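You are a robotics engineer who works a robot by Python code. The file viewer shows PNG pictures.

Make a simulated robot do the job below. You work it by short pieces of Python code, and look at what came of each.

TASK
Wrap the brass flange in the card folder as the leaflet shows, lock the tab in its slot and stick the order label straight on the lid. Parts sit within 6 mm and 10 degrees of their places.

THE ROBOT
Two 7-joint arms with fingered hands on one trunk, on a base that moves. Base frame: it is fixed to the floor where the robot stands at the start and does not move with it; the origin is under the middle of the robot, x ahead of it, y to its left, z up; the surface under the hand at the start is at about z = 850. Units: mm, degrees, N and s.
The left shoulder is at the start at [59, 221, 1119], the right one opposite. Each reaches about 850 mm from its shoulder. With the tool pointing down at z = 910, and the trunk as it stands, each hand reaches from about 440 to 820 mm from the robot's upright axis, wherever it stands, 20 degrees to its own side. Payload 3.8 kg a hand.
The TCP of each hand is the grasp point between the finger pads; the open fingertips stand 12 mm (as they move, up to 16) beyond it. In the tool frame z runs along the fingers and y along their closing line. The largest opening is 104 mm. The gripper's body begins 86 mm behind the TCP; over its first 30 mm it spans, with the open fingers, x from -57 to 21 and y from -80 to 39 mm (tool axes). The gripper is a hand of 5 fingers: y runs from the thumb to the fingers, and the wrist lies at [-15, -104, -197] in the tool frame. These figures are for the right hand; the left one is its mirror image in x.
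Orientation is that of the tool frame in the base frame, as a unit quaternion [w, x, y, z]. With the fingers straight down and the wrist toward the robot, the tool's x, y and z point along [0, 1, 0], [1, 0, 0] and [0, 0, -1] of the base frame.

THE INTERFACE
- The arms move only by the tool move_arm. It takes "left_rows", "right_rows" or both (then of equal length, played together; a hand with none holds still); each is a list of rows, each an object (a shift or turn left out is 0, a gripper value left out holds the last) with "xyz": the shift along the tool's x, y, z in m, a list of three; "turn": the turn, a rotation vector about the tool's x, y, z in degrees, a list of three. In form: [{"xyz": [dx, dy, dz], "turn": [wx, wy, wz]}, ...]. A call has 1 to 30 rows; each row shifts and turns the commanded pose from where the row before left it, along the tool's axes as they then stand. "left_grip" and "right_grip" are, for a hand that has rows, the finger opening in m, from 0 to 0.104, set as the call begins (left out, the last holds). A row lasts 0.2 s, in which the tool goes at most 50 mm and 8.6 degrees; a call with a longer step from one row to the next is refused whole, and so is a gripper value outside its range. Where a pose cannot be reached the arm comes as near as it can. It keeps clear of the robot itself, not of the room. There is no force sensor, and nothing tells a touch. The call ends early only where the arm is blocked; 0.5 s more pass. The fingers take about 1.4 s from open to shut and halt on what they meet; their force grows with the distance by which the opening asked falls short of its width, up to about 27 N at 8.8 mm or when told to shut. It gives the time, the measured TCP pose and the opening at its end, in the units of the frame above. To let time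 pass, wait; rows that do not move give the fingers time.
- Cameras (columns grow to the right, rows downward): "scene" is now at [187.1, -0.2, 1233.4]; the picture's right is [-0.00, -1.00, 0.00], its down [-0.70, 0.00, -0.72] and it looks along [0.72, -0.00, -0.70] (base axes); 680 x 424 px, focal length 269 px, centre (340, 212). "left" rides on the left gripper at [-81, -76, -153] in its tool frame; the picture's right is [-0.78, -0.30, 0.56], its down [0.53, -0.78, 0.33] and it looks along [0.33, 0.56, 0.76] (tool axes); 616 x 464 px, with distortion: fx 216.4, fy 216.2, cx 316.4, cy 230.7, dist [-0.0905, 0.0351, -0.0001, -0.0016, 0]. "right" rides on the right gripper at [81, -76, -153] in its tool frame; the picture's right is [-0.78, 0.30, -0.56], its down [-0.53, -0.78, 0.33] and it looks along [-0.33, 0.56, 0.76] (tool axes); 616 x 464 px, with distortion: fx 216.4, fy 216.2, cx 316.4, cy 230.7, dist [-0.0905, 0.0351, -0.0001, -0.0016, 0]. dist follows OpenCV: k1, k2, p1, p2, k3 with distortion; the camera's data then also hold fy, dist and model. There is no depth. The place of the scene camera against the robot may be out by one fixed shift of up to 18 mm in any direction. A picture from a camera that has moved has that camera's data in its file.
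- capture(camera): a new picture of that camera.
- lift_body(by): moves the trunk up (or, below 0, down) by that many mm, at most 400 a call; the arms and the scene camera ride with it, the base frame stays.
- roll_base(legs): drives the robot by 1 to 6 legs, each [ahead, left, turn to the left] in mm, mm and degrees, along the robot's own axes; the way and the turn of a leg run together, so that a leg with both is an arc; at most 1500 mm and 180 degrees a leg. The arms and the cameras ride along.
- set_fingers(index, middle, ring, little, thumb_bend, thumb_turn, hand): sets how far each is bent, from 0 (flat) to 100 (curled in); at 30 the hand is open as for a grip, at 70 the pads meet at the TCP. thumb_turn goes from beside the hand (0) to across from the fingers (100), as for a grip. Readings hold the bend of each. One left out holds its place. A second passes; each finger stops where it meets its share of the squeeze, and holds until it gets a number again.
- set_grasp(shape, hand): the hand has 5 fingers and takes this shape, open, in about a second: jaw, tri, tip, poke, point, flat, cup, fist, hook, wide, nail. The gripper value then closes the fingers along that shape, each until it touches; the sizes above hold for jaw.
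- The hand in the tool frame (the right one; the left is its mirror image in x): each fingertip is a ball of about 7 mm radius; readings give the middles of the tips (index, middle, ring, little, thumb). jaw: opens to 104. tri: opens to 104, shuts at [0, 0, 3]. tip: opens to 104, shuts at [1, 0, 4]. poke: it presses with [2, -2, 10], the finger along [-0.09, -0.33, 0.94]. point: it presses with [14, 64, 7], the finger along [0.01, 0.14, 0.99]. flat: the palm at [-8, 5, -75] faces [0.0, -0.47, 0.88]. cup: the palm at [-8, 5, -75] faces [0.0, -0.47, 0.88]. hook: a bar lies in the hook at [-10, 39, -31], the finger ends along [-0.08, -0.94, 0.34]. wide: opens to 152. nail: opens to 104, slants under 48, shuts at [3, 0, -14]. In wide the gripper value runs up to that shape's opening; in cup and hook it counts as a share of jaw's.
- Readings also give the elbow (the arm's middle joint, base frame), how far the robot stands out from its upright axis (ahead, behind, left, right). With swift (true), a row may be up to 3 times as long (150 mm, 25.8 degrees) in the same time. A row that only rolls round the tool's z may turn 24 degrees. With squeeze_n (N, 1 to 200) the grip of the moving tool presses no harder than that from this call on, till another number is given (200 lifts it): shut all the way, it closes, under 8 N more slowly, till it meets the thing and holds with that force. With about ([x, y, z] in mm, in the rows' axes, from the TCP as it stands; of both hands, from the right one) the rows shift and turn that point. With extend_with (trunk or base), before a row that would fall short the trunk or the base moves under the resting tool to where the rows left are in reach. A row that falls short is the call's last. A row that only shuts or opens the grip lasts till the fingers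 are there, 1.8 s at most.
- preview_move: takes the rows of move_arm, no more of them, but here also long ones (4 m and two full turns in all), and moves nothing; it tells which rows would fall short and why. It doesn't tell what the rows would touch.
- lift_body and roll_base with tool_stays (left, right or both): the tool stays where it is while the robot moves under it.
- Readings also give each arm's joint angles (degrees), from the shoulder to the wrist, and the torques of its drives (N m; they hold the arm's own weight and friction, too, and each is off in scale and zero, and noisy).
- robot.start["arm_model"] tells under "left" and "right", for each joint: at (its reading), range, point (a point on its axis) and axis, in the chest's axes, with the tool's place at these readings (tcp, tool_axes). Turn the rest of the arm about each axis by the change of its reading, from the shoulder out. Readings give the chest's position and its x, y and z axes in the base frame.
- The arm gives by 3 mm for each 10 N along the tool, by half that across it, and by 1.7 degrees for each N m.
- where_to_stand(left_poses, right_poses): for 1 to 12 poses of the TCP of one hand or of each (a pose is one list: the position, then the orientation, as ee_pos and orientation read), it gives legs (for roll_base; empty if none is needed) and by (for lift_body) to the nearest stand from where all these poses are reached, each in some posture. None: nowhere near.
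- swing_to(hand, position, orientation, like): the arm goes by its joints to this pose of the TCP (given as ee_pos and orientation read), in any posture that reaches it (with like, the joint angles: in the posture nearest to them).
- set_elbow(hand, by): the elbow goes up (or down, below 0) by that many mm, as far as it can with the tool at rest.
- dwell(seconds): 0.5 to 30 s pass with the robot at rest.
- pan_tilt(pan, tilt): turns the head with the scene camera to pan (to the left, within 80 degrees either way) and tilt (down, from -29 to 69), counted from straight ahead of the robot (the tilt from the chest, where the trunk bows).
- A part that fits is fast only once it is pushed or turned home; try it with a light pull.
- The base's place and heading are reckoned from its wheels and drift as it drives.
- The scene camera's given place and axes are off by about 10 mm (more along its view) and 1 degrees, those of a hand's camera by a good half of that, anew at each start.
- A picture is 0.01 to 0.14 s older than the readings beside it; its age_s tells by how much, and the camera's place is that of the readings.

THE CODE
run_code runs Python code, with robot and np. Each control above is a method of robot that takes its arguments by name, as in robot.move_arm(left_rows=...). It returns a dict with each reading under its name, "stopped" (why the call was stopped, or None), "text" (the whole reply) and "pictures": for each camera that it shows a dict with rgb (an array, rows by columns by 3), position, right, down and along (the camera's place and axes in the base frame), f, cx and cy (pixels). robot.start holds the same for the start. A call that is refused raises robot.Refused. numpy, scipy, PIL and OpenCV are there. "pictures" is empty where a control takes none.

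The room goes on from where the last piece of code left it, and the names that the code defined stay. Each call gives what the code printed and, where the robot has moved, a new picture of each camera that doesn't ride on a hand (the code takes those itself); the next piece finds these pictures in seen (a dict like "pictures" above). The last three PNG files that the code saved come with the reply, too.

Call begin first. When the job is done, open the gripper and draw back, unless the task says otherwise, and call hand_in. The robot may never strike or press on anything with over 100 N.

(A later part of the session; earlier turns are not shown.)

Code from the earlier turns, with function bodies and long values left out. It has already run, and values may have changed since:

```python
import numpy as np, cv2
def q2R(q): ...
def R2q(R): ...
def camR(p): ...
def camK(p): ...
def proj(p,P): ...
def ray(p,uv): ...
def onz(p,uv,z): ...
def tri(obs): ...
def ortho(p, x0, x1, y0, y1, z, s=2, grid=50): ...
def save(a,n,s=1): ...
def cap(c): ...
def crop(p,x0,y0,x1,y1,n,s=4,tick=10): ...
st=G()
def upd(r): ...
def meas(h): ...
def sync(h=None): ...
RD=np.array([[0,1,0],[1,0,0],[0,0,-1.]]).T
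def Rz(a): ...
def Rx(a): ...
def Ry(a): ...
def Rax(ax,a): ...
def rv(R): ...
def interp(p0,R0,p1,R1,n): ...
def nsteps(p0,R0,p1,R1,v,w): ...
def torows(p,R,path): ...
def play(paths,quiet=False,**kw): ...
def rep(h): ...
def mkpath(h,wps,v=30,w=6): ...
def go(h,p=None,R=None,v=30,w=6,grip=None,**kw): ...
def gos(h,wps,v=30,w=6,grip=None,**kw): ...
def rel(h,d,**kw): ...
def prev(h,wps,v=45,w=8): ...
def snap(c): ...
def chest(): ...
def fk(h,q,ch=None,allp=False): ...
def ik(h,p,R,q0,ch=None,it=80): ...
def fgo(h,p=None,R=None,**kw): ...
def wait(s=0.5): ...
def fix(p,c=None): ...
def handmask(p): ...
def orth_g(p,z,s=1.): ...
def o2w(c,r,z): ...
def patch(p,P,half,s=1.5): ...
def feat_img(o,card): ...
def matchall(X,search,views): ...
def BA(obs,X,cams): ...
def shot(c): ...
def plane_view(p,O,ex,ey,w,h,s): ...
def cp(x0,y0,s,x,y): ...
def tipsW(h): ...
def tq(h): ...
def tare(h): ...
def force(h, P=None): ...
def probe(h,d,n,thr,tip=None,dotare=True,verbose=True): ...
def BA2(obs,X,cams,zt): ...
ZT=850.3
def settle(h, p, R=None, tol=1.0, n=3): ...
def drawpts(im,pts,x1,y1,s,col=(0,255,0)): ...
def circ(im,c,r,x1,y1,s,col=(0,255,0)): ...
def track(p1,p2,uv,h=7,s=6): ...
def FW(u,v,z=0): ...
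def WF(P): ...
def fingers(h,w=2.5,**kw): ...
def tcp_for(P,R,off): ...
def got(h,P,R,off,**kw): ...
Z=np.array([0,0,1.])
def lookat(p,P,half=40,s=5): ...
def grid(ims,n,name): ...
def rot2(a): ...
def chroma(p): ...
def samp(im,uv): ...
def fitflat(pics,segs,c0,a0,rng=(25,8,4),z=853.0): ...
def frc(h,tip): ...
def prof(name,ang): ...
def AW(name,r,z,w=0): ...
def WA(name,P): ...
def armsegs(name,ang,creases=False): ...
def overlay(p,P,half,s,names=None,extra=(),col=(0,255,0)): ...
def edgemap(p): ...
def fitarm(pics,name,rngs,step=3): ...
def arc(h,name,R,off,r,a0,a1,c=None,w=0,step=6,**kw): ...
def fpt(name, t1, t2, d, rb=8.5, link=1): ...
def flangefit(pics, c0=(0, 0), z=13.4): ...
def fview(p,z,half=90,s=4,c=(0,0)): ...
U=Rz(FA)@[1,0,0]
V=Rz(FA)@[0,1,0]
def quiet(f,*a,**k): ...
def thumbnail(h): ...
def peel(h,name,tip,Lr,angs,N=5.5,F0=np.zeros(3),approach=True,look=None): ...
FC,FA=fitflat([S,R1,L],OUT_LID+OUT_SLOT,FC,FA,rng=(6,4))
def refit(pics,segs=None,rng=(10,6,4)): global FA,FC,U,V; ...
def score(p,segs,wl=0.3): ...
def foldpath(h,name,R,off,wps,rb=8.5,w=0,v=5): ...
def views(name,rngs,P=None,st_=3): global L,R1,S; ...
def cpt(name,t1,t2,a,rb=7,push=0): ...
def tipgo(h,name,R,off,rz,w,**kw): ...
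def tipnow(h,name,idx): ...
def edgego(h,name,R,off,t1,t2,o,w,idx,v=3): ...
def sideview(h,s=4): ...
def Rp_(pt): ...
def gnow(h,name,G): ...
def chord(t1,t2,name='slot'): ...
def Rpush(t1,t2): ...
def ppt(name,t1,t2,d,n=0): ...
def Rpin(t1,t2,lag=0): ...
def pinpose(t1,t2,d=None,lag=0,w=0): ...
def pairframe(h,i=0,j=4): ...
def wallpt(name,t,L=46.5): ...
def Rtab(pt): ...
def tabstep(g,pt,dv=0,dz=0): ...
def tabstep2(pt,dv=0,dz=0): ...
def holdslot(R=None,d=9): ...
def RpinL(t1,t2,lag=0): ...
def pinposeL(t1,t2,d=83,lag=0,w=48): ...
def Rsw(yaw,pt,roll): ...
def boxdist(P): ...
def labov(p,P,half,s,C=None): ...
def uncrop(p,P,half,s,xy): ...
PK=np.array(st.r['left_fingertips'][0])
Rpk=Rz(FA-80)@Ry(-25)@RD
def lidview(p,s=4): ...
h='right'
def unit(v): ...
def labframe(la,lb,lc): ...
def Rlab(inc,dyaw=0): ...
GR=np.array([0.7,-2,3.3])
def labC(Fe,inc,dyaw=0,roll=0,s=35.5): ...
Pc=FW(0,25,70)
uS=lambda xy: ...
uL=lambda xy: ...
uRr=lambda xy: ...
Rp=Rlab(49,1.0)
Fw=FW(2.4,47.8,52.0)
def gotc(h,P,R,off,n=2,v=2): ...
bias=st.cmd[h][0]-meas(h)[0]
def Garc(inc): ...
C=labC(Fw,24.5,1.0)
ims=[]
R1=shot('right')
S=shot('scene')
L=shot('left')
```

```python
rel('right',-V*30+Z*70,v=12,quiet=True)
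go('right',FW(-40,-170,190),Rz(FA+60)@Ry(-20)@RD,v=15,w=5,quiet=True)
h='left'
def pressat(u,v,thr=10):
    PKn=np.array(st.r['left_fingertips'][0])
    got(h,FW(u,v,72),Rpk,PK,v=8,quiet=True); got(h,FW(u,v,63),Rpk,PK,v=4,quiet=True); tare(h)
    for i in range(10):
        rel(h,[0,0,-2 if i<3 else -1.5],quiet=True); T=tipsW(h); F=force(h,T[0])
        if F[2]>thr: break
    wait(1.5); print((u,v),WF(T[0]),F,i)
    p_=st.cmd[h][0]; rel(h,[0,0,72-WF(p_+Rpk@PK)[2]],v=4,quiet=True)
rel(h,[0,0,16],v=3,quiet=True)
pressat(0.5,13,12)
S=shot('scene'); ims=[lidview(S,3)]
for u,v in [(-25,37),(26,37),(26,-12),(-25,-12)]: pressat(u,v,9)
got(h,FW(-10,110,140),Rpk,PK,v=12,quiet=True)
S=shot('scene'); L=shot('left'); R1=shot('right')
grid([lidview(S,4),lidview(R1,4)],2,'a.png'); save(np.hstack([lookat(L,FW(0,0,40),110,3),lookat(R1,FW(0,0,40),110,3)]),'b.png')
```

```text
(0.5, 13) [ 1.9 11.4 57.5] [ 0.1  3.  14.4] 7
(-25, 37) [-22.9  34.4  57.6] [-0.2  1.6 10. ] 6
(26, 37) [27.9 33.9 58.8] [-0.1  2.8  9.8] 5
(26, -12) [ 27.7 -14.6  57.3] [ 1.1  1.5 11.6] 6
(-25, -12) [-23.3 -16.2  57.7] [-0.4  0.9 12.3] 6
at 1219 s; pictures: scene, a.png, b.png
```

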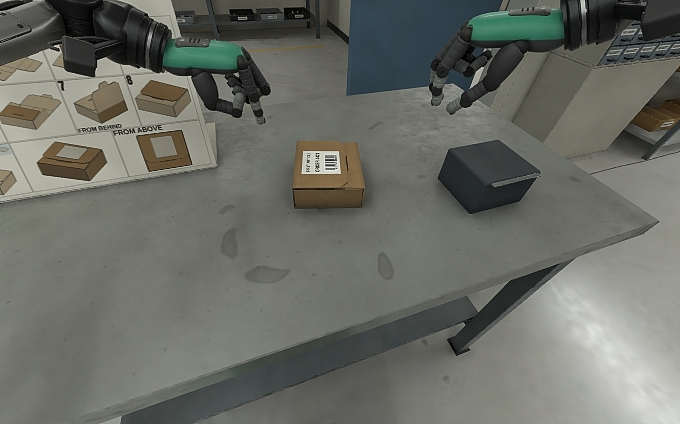

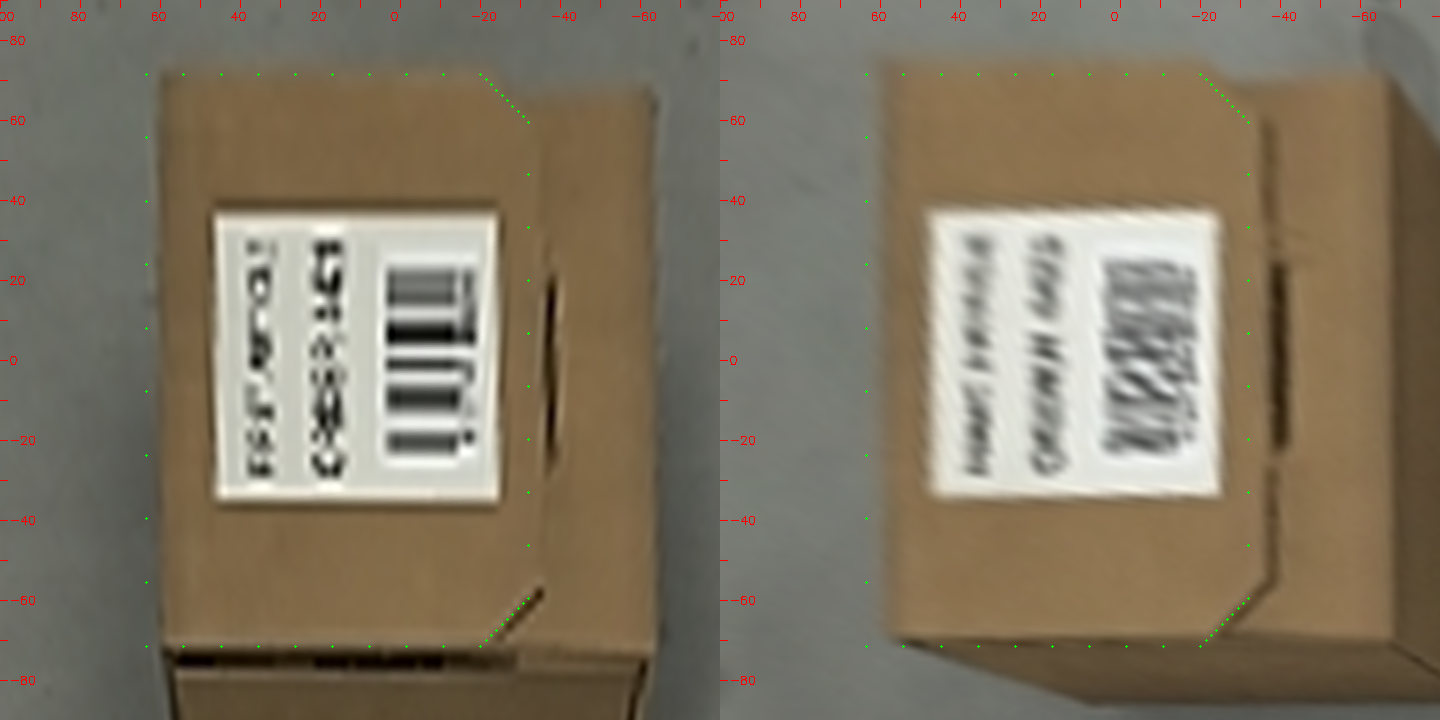

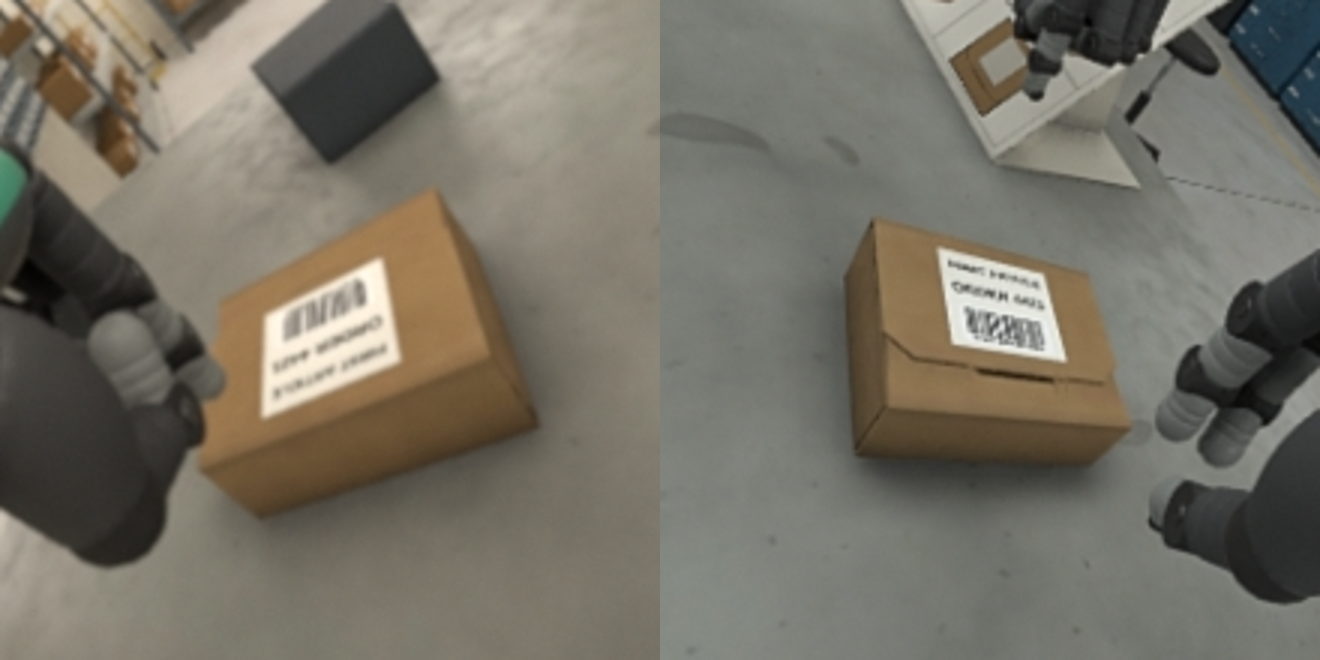

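```python
def labmeas(p):
    im=plane_view(p,FW(55,65,52.6),-V,-U,105,110,4).astype(np.float32)
    g=im[:,:,2]; m=(g>(np.percentile(g,85)+np.percentile(g,15))/2+5).astype(np.uint8)
    m=cv2.morphologyEx(m,cv2.MORPH_CLOSE,np.ones((9,9),np.uint8))
    cs,_=cv2.findContours(m,cv2.RETR_EXTERNAL,cv2.CHAIN_APPROX_NONE); c=max(cs,key=cv2.contourArea)
    (x,y),(a,b),t=cv2.minAreaRect(c); print(p['cam'],'label u,v',round(55-y/4,1),round(65-x/4,1),'size',round(a/4,1),round(b/4,1),'ang',round((t+45)%90-45,1))
labmeas(S); labmeas(R1)
def stroke(v,u0,u1,z=54):
    got(h,FW(u0,v+2,72),Rpk,PK,v=12,quiet=True); got(h,FW(u0,v+2,62),Rpk,PK,v=4,quiet=True); tare(h)
    got(h,FW(u0,v+2,z),Rpk,PK,v=2,quiet=True)
    got(h,FW(u1,v+2,z),Rpk,PK,v=3,quiet=True); T=tipsW(h); print(WF(T[0]),force(h,T[0]))
    got(h,FW(u1,v+2,74),Rpk,PK,v=4,quiet=True)
stroke(12,6,-12)
got(h,FW(-10,110,120),Rpk,PK,v=15,quiet=True)
S=shot('scene'); R1=shot('right'); labmeas(S); labmeas(R1)
grid([lidview(S,4),lidview(R1,4)],2,'a.png')
```

```text
scene label u,v 0.2 10.9 size 71.0 70.8 ang 0.0
right label u,v 1.5 11.1 size 71.0 71.8 ang 0.0
[-9.5  8.3 58.1] [ 1.7 -1.2  5.9]
scene label u,v 0.2 10.9 size 71.0 70.8 ang 0.0
right label u,v 1.4 10.9 size 71.0 71.6 ang -0.3
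at 1229 s; pictures: scene, a.png
```

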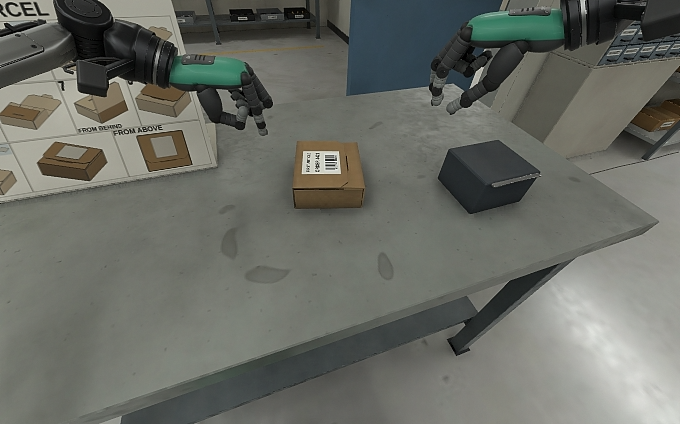

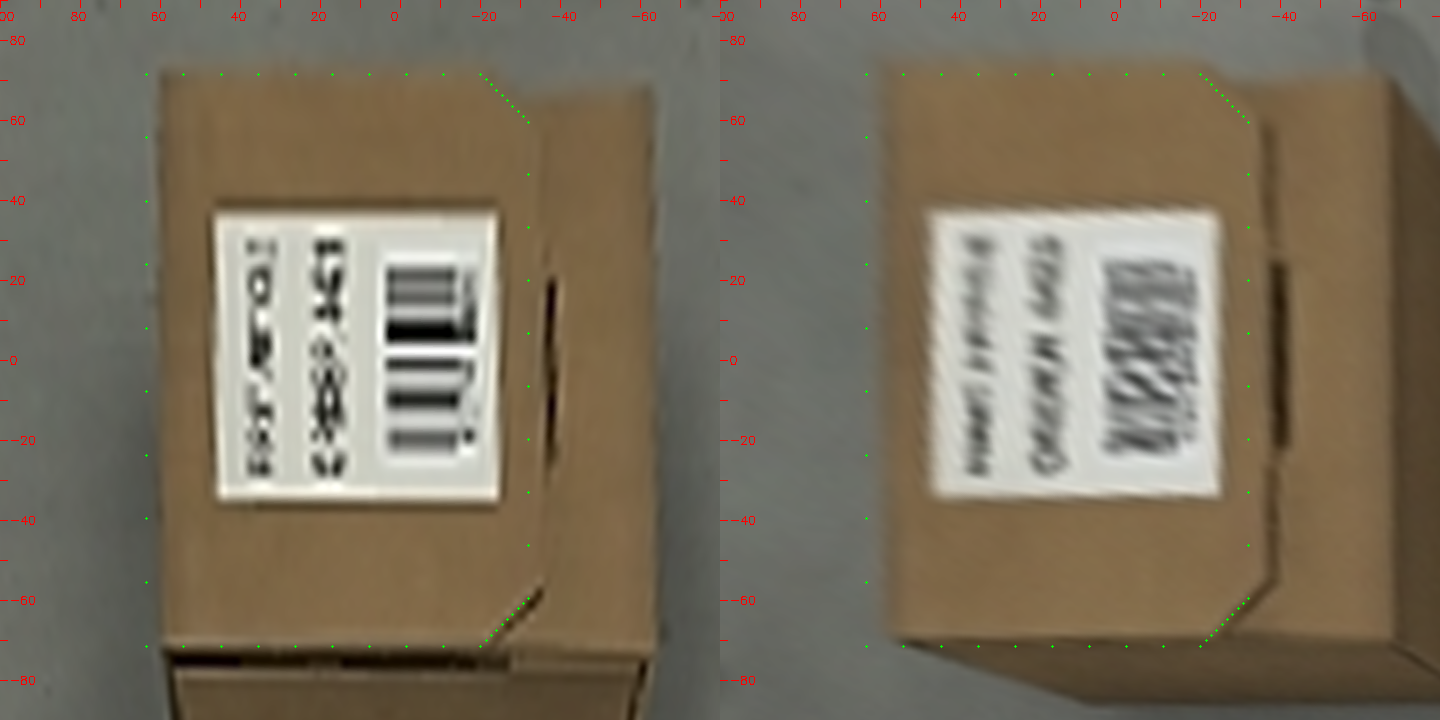

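```python
stroke(38,28,-28,52.5); stroke(13,-28,28,52.5); stroke(-13,28,-28,52.5)
got(h,FW(-10,110,130),Rpk,PK,v=15,quiet=True)
go('left',[560,130,1020],Rz(FA-50)@Ry(-20)@RD,v=20,quiet=True)
S=shot('scene'); R1=shot('right'); labmeas(S); labmeas(R1)
h='right'
upd(robot.set_grasp(shape='tip',hand=h)); go(h,grip=80,quiet=True); wait(1.5)
TP2,OP2=pairframe(h); Rq=Rax(V,8)@Rz(FA+90)@RD@TP2; print(Rq@[0,0,-1],st.r['right_fingertips'])
wp=[(tcp_for(FW(u,-2,z),Rq,OP2),Rq) for u,z in [(-98,110),(-98,42),(-8,42),(-30,110)]]
print(prev(h,wp)[:300])
gos(h,wp[:2],v=12,w=5)
print([WF(t) for t in tipsW(h)])
S=shot('scene'); R1=shot('right')
save(np.hstack([lookat(S,FW(-40,0,50),66,5),lookat(R1,FW(-40,0,50),110,3)]),'a.png')
```

```text
[-26.1  38.8  58.6] [ 3.  -1.   7.8]
[28.9 14.1 58.1] [-2.9  1.   7.4]
[-21.7 -16.3  57.2] [3.9 0.2 7.3]
scene label u,v 2.0 10.9 size 71.2 71.5 ang 0.0
right label u,v 1.8 11.3 size 72.0 71.0 ang 0.0
[ 0.1 -0.   1. ] [[-0.4, 47.3, 4.7], [-8.8, -3.4, -47.1], [-24.7, -6.9, -55.0], [-36.0, -8.8, -62.6], [0.2, -47.8, 2.6]]
every row is in reach
right fingertips at the last pose, as now bent (base frame): [[570.0, -61.0, 962.0], [577.0, -114.0, 1010.0], [593.0, -121.0, 1015.0], [604.0, -125.0, 1021.0], [553.0, -155.0, 960.0]]
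right at [493.6 -97.4 896.8] err [-1.7 -2.6  0.9] rot [-0.1 -0.  -0.1] gap 80.4 j [ 89  50 -82  96 -68  64 142]
[array([-99.1,  42.7,  42.8]), array([-82.9,  -8.4,  93.3]), array([-66.7, -12.7,  97.4]), array([-54.5, -14.7, 103.3]), array([-99.3, -52.4,  42.9])]
at 1270 s; pictures: scene, a.png
```

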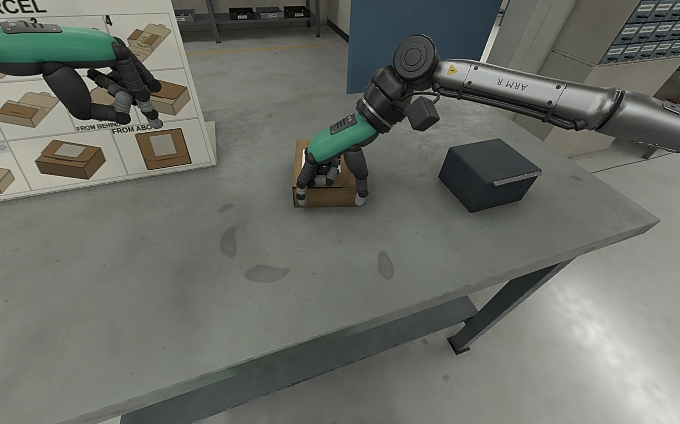

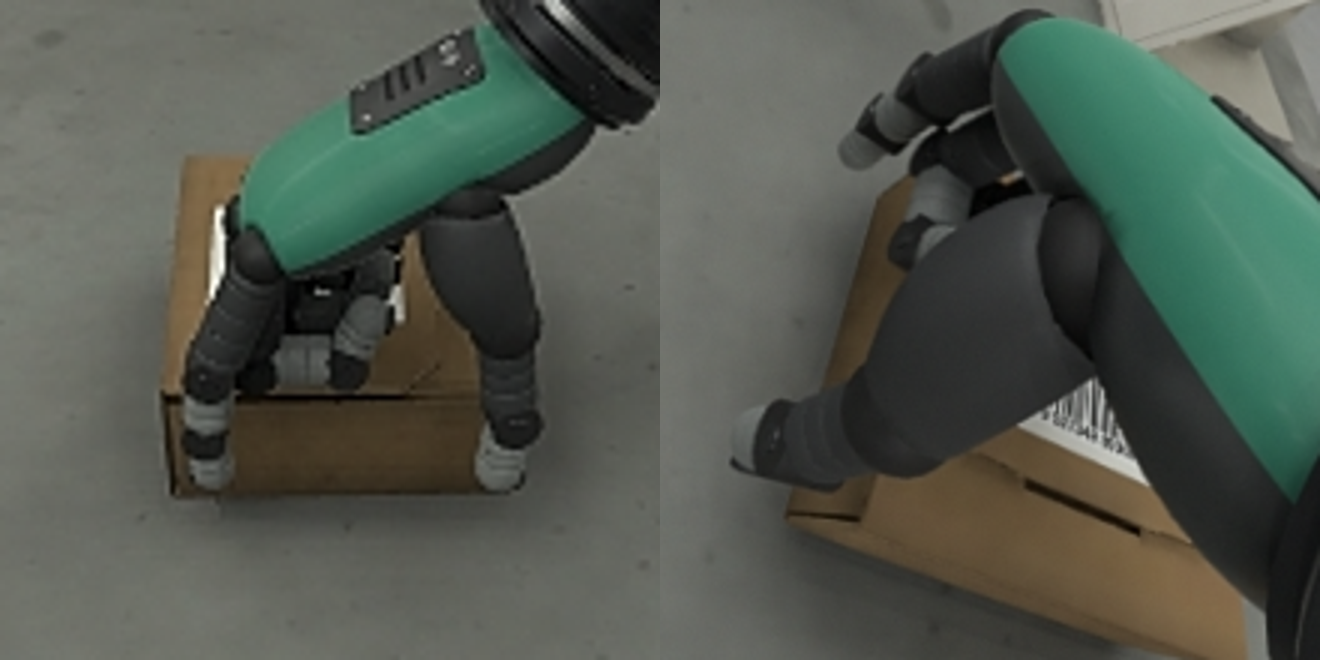

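```python
tare(h)
for u in (-82,-74,-50,-10):
    got(h,FW(u,-1,42),Rq,OP2,v=3,quiet=True); F=force(h); print(u,[WF(t) for t in tipsW(h)[[0,4]]],F)
    if -F@U>9: break
rel(h,-U*18,v=4,quiet=True); rel(h,Z*90-U*5,v=15,quiet=True)
go(h,FW(30,-150,170),Rz(FA+60)@Ry(-10)@RD,v=15,w=5,quiet=True)
FC=FC+rot2(FA)@[70,0]
S=shot('scene'); R1=shot('right'); L=shot('left'); labmeas(S); labmeas(R1)
grid([lidview(S,4),lidview(R1,4)],2,'a.png'); save(np.hstack([lookat(S,FW(0,0,30),55,6),lookat(R1,FW(0,0,40),82,4)[:660,:]  if False else cv2.resize(lookat(R1,FW(0,0,40),82,4),(660,660))]),'b.png')
```

```text
-82 [array([-84. ,  46.6,  42.8]), array([-84.1, -48.5,  42.9])] [ 0.1 -0.1  0.4]
-74 [array([-75.7,  43.4,  44.2]), array([-75.8, -50.3,  43.3])] [-2.  -0.   0.5]
-50 [array([-51.4,  36.9,  41.9]), array([-52.2, -38.9,  40.9])] [-1.3  1.2 -1. ]
-10 [array([-12. ,  47.3,  41.2]), array([-11.1, -48.7,  41. ])] [ 0.3  1.1 -1.5]
scene label u,v -4.5 12.7 size 71.8 70.8 ang -0.3
right label u,v -3.4 12.6 size 70.9 71.4 ang -0.3
at 1284 s; pictures: scene, a.png, b.png
```

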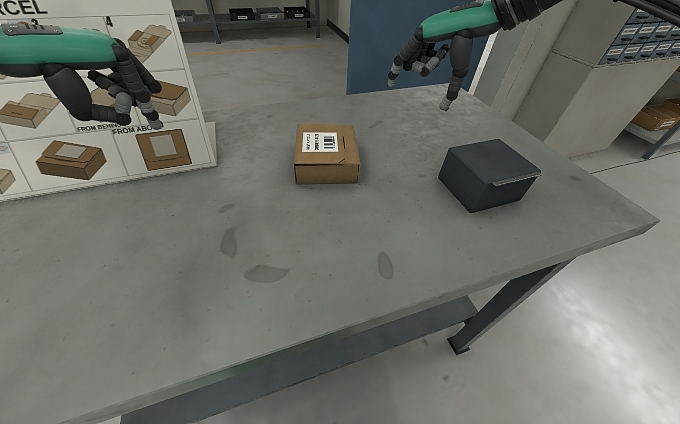

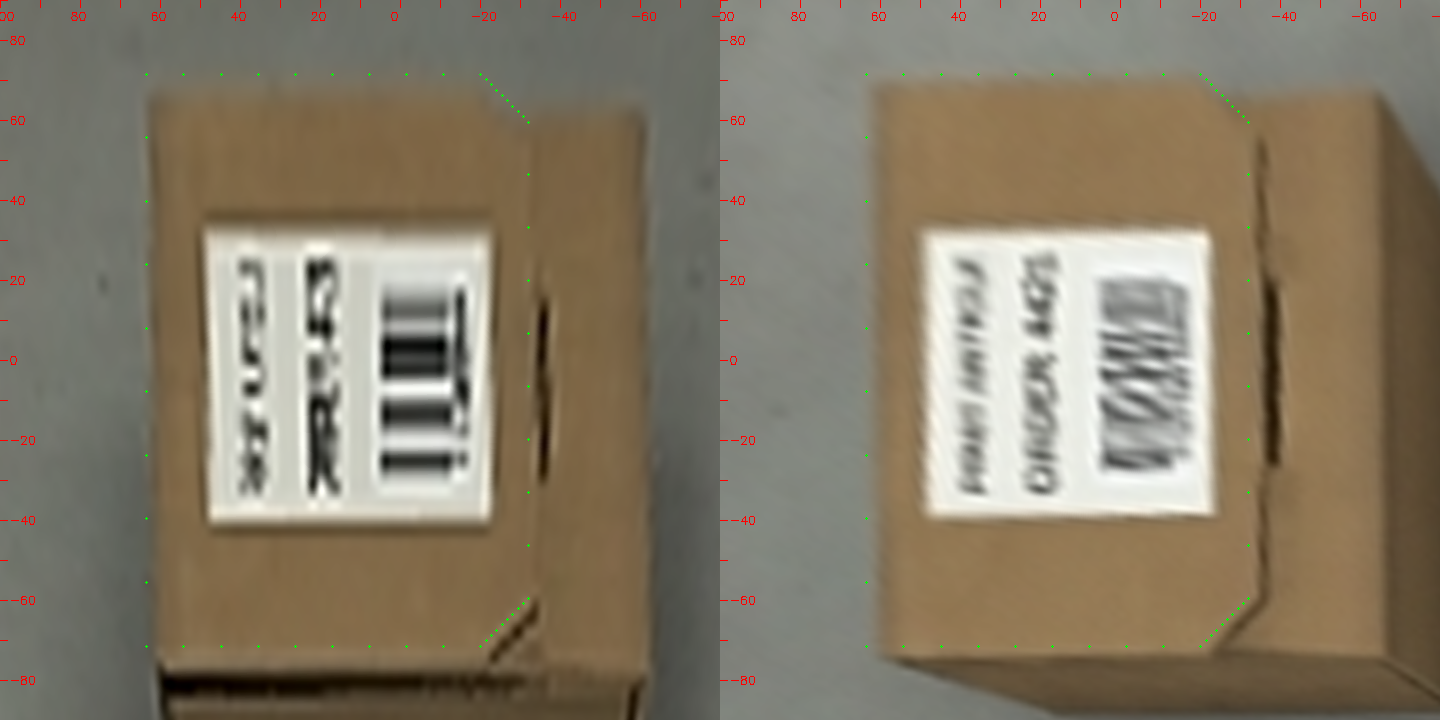

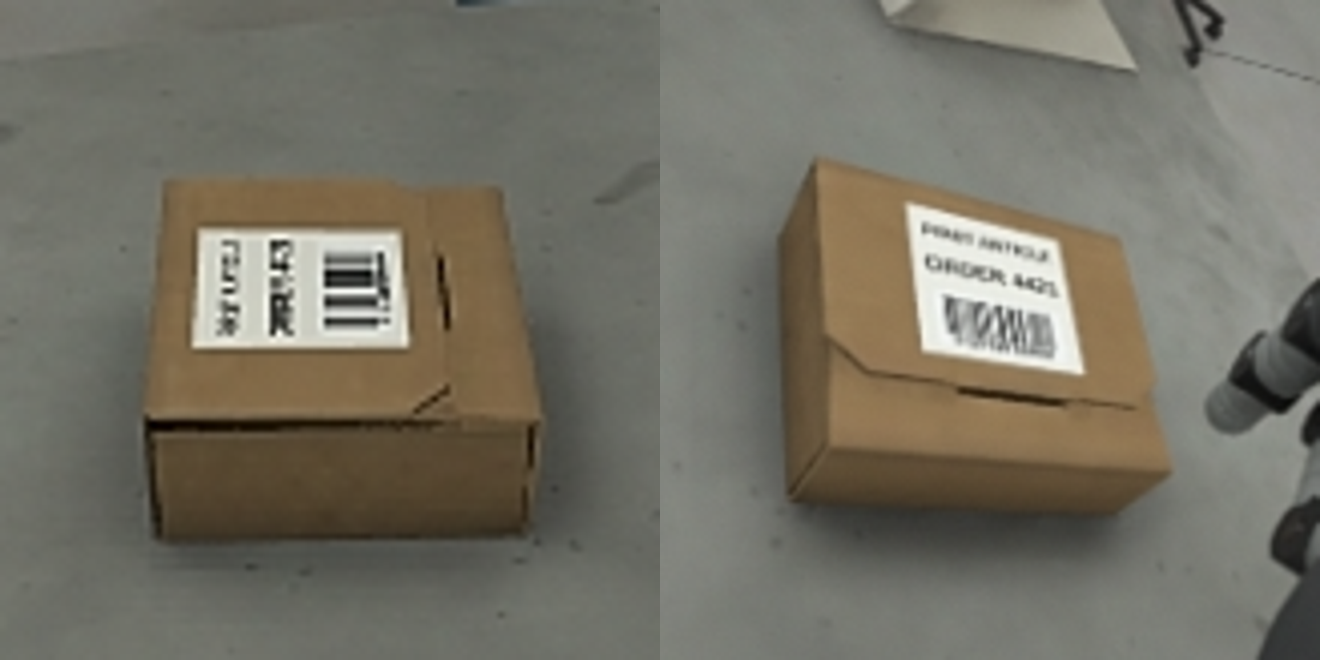

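```python
FC=FC+rot2(FA)@[-4.5,0.5]; print('parcel centre',FC,'from start',np.linalg.norm(FC-[677,-138]))
for hh in ('left','right'): upd(robot.set_grasp(shape='jaw',hand=hh))
go('right',[520,-290,1060],Rz(20)@Ry(-15)@RD,v=20,w=6,grip=100)
go('left',[500,200,1060],Rz(-25)@Ry(-15)@RD,v=20,w=6,grip=100)
S0=shot('scene'); wait(20)
S=shot('scene'); R1=shot('right'); L=shot('left'); labmeas(S0); labmeas(S)
save(np.hstack([lookat(S0,FW(0,0,30),55,6),lookat(S,FW(0,0,30),55,6)]),'a.png')
save(np.hstack([lookat(L,FW(0,0,30),66,5),lookat(R1,FW(0,0,30),66,5)]),'b.png')
```

```text
parcel centre [ 656.2 -121.6] from start 26.522117623121797
right at [ 519.  -290.3 1060.1] err [-1.  -0.3  0.1] rot [-0.   0.1  0.1] gap 96.7 j [  46   23   14  120 -136  108  172]
left at [ 501.5  201.6 1057.4] err [ 1.5  1.6 -2.6] rot [ 0.  -0.1  0.5] gap 100.1 j [120  79 -94 127  79 -54  30]
scene label u,v 0.1 12.5 size 71.6 70.8 ang -0.3
scene label u,v 0.0 12.5 size 71.5 71.0 ang 0.0
at 1311 s; pictures: scene, a.png, b.png
```

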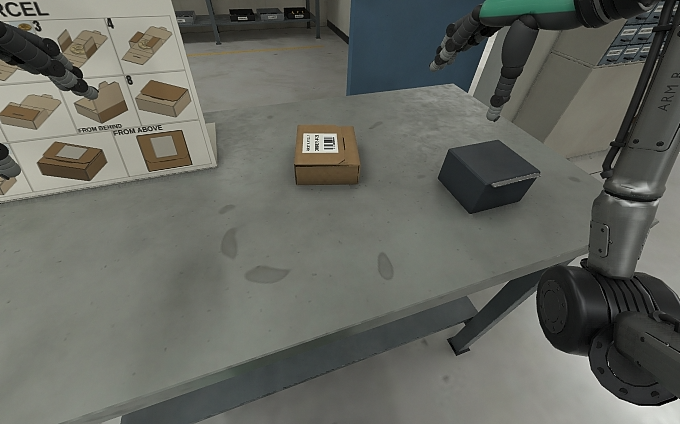

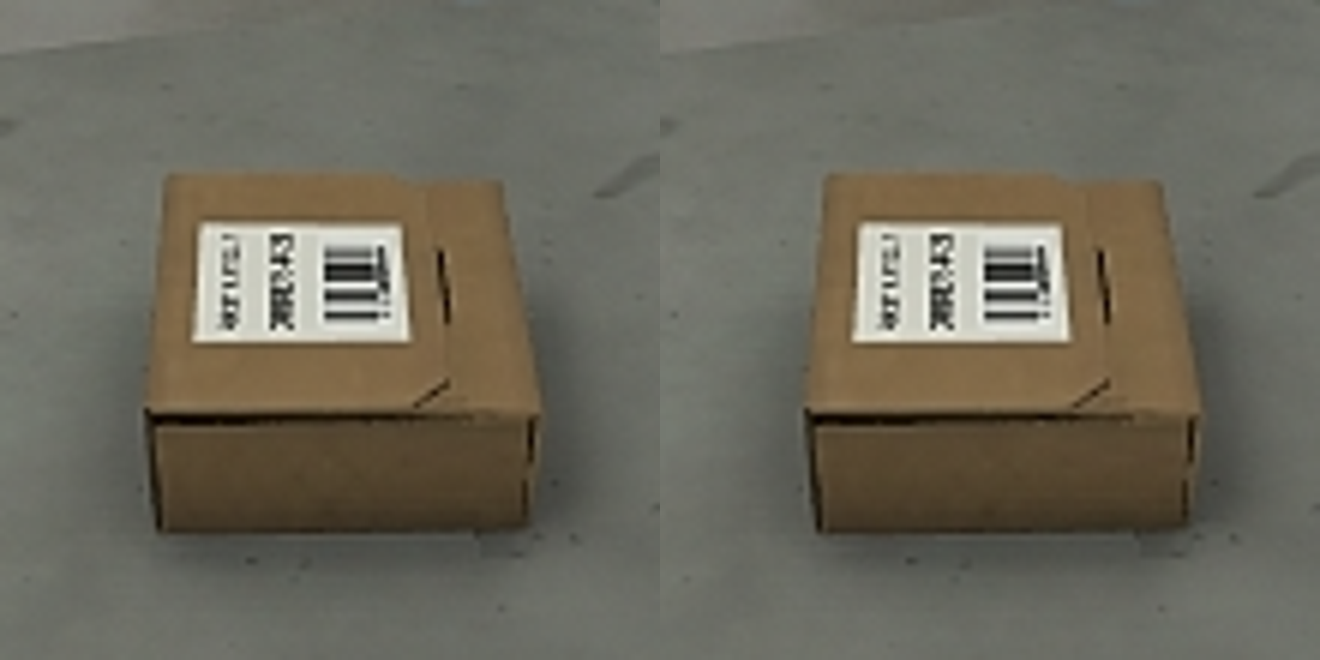

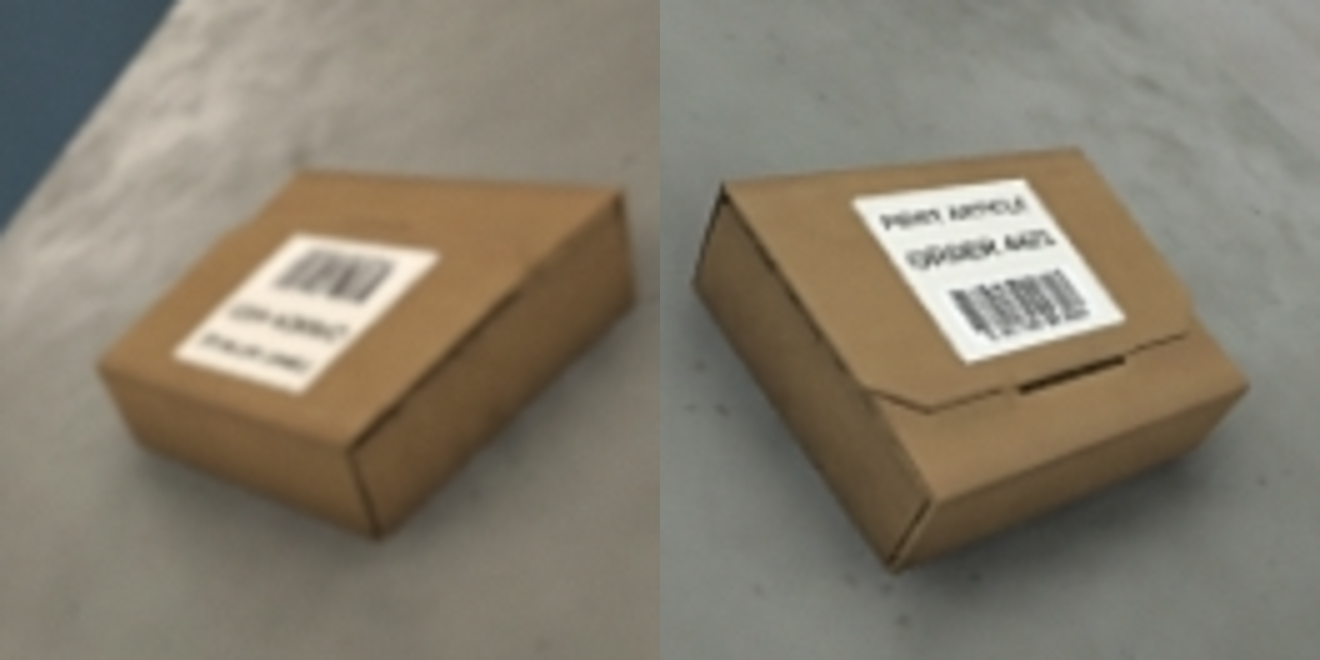

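```python
print(st.r['right_elbow'],st.r['left_elbow'],st.r['right_finger_gap'],st.r['left_finger_gap'])
print(tipsW('right')[:,2].min()-ZT,tipsW('left')[:,2].min()-ZT)
```

```text
[233.4, -341.5, 927.5] [134.4, 502.4, 1153.1] 96.7 100.1
192.565432643044 190.0304913127145
at 1311 s; pictures: none, as the robot has not moved
```

Request:
hand_in()

```text
Handed in.
```

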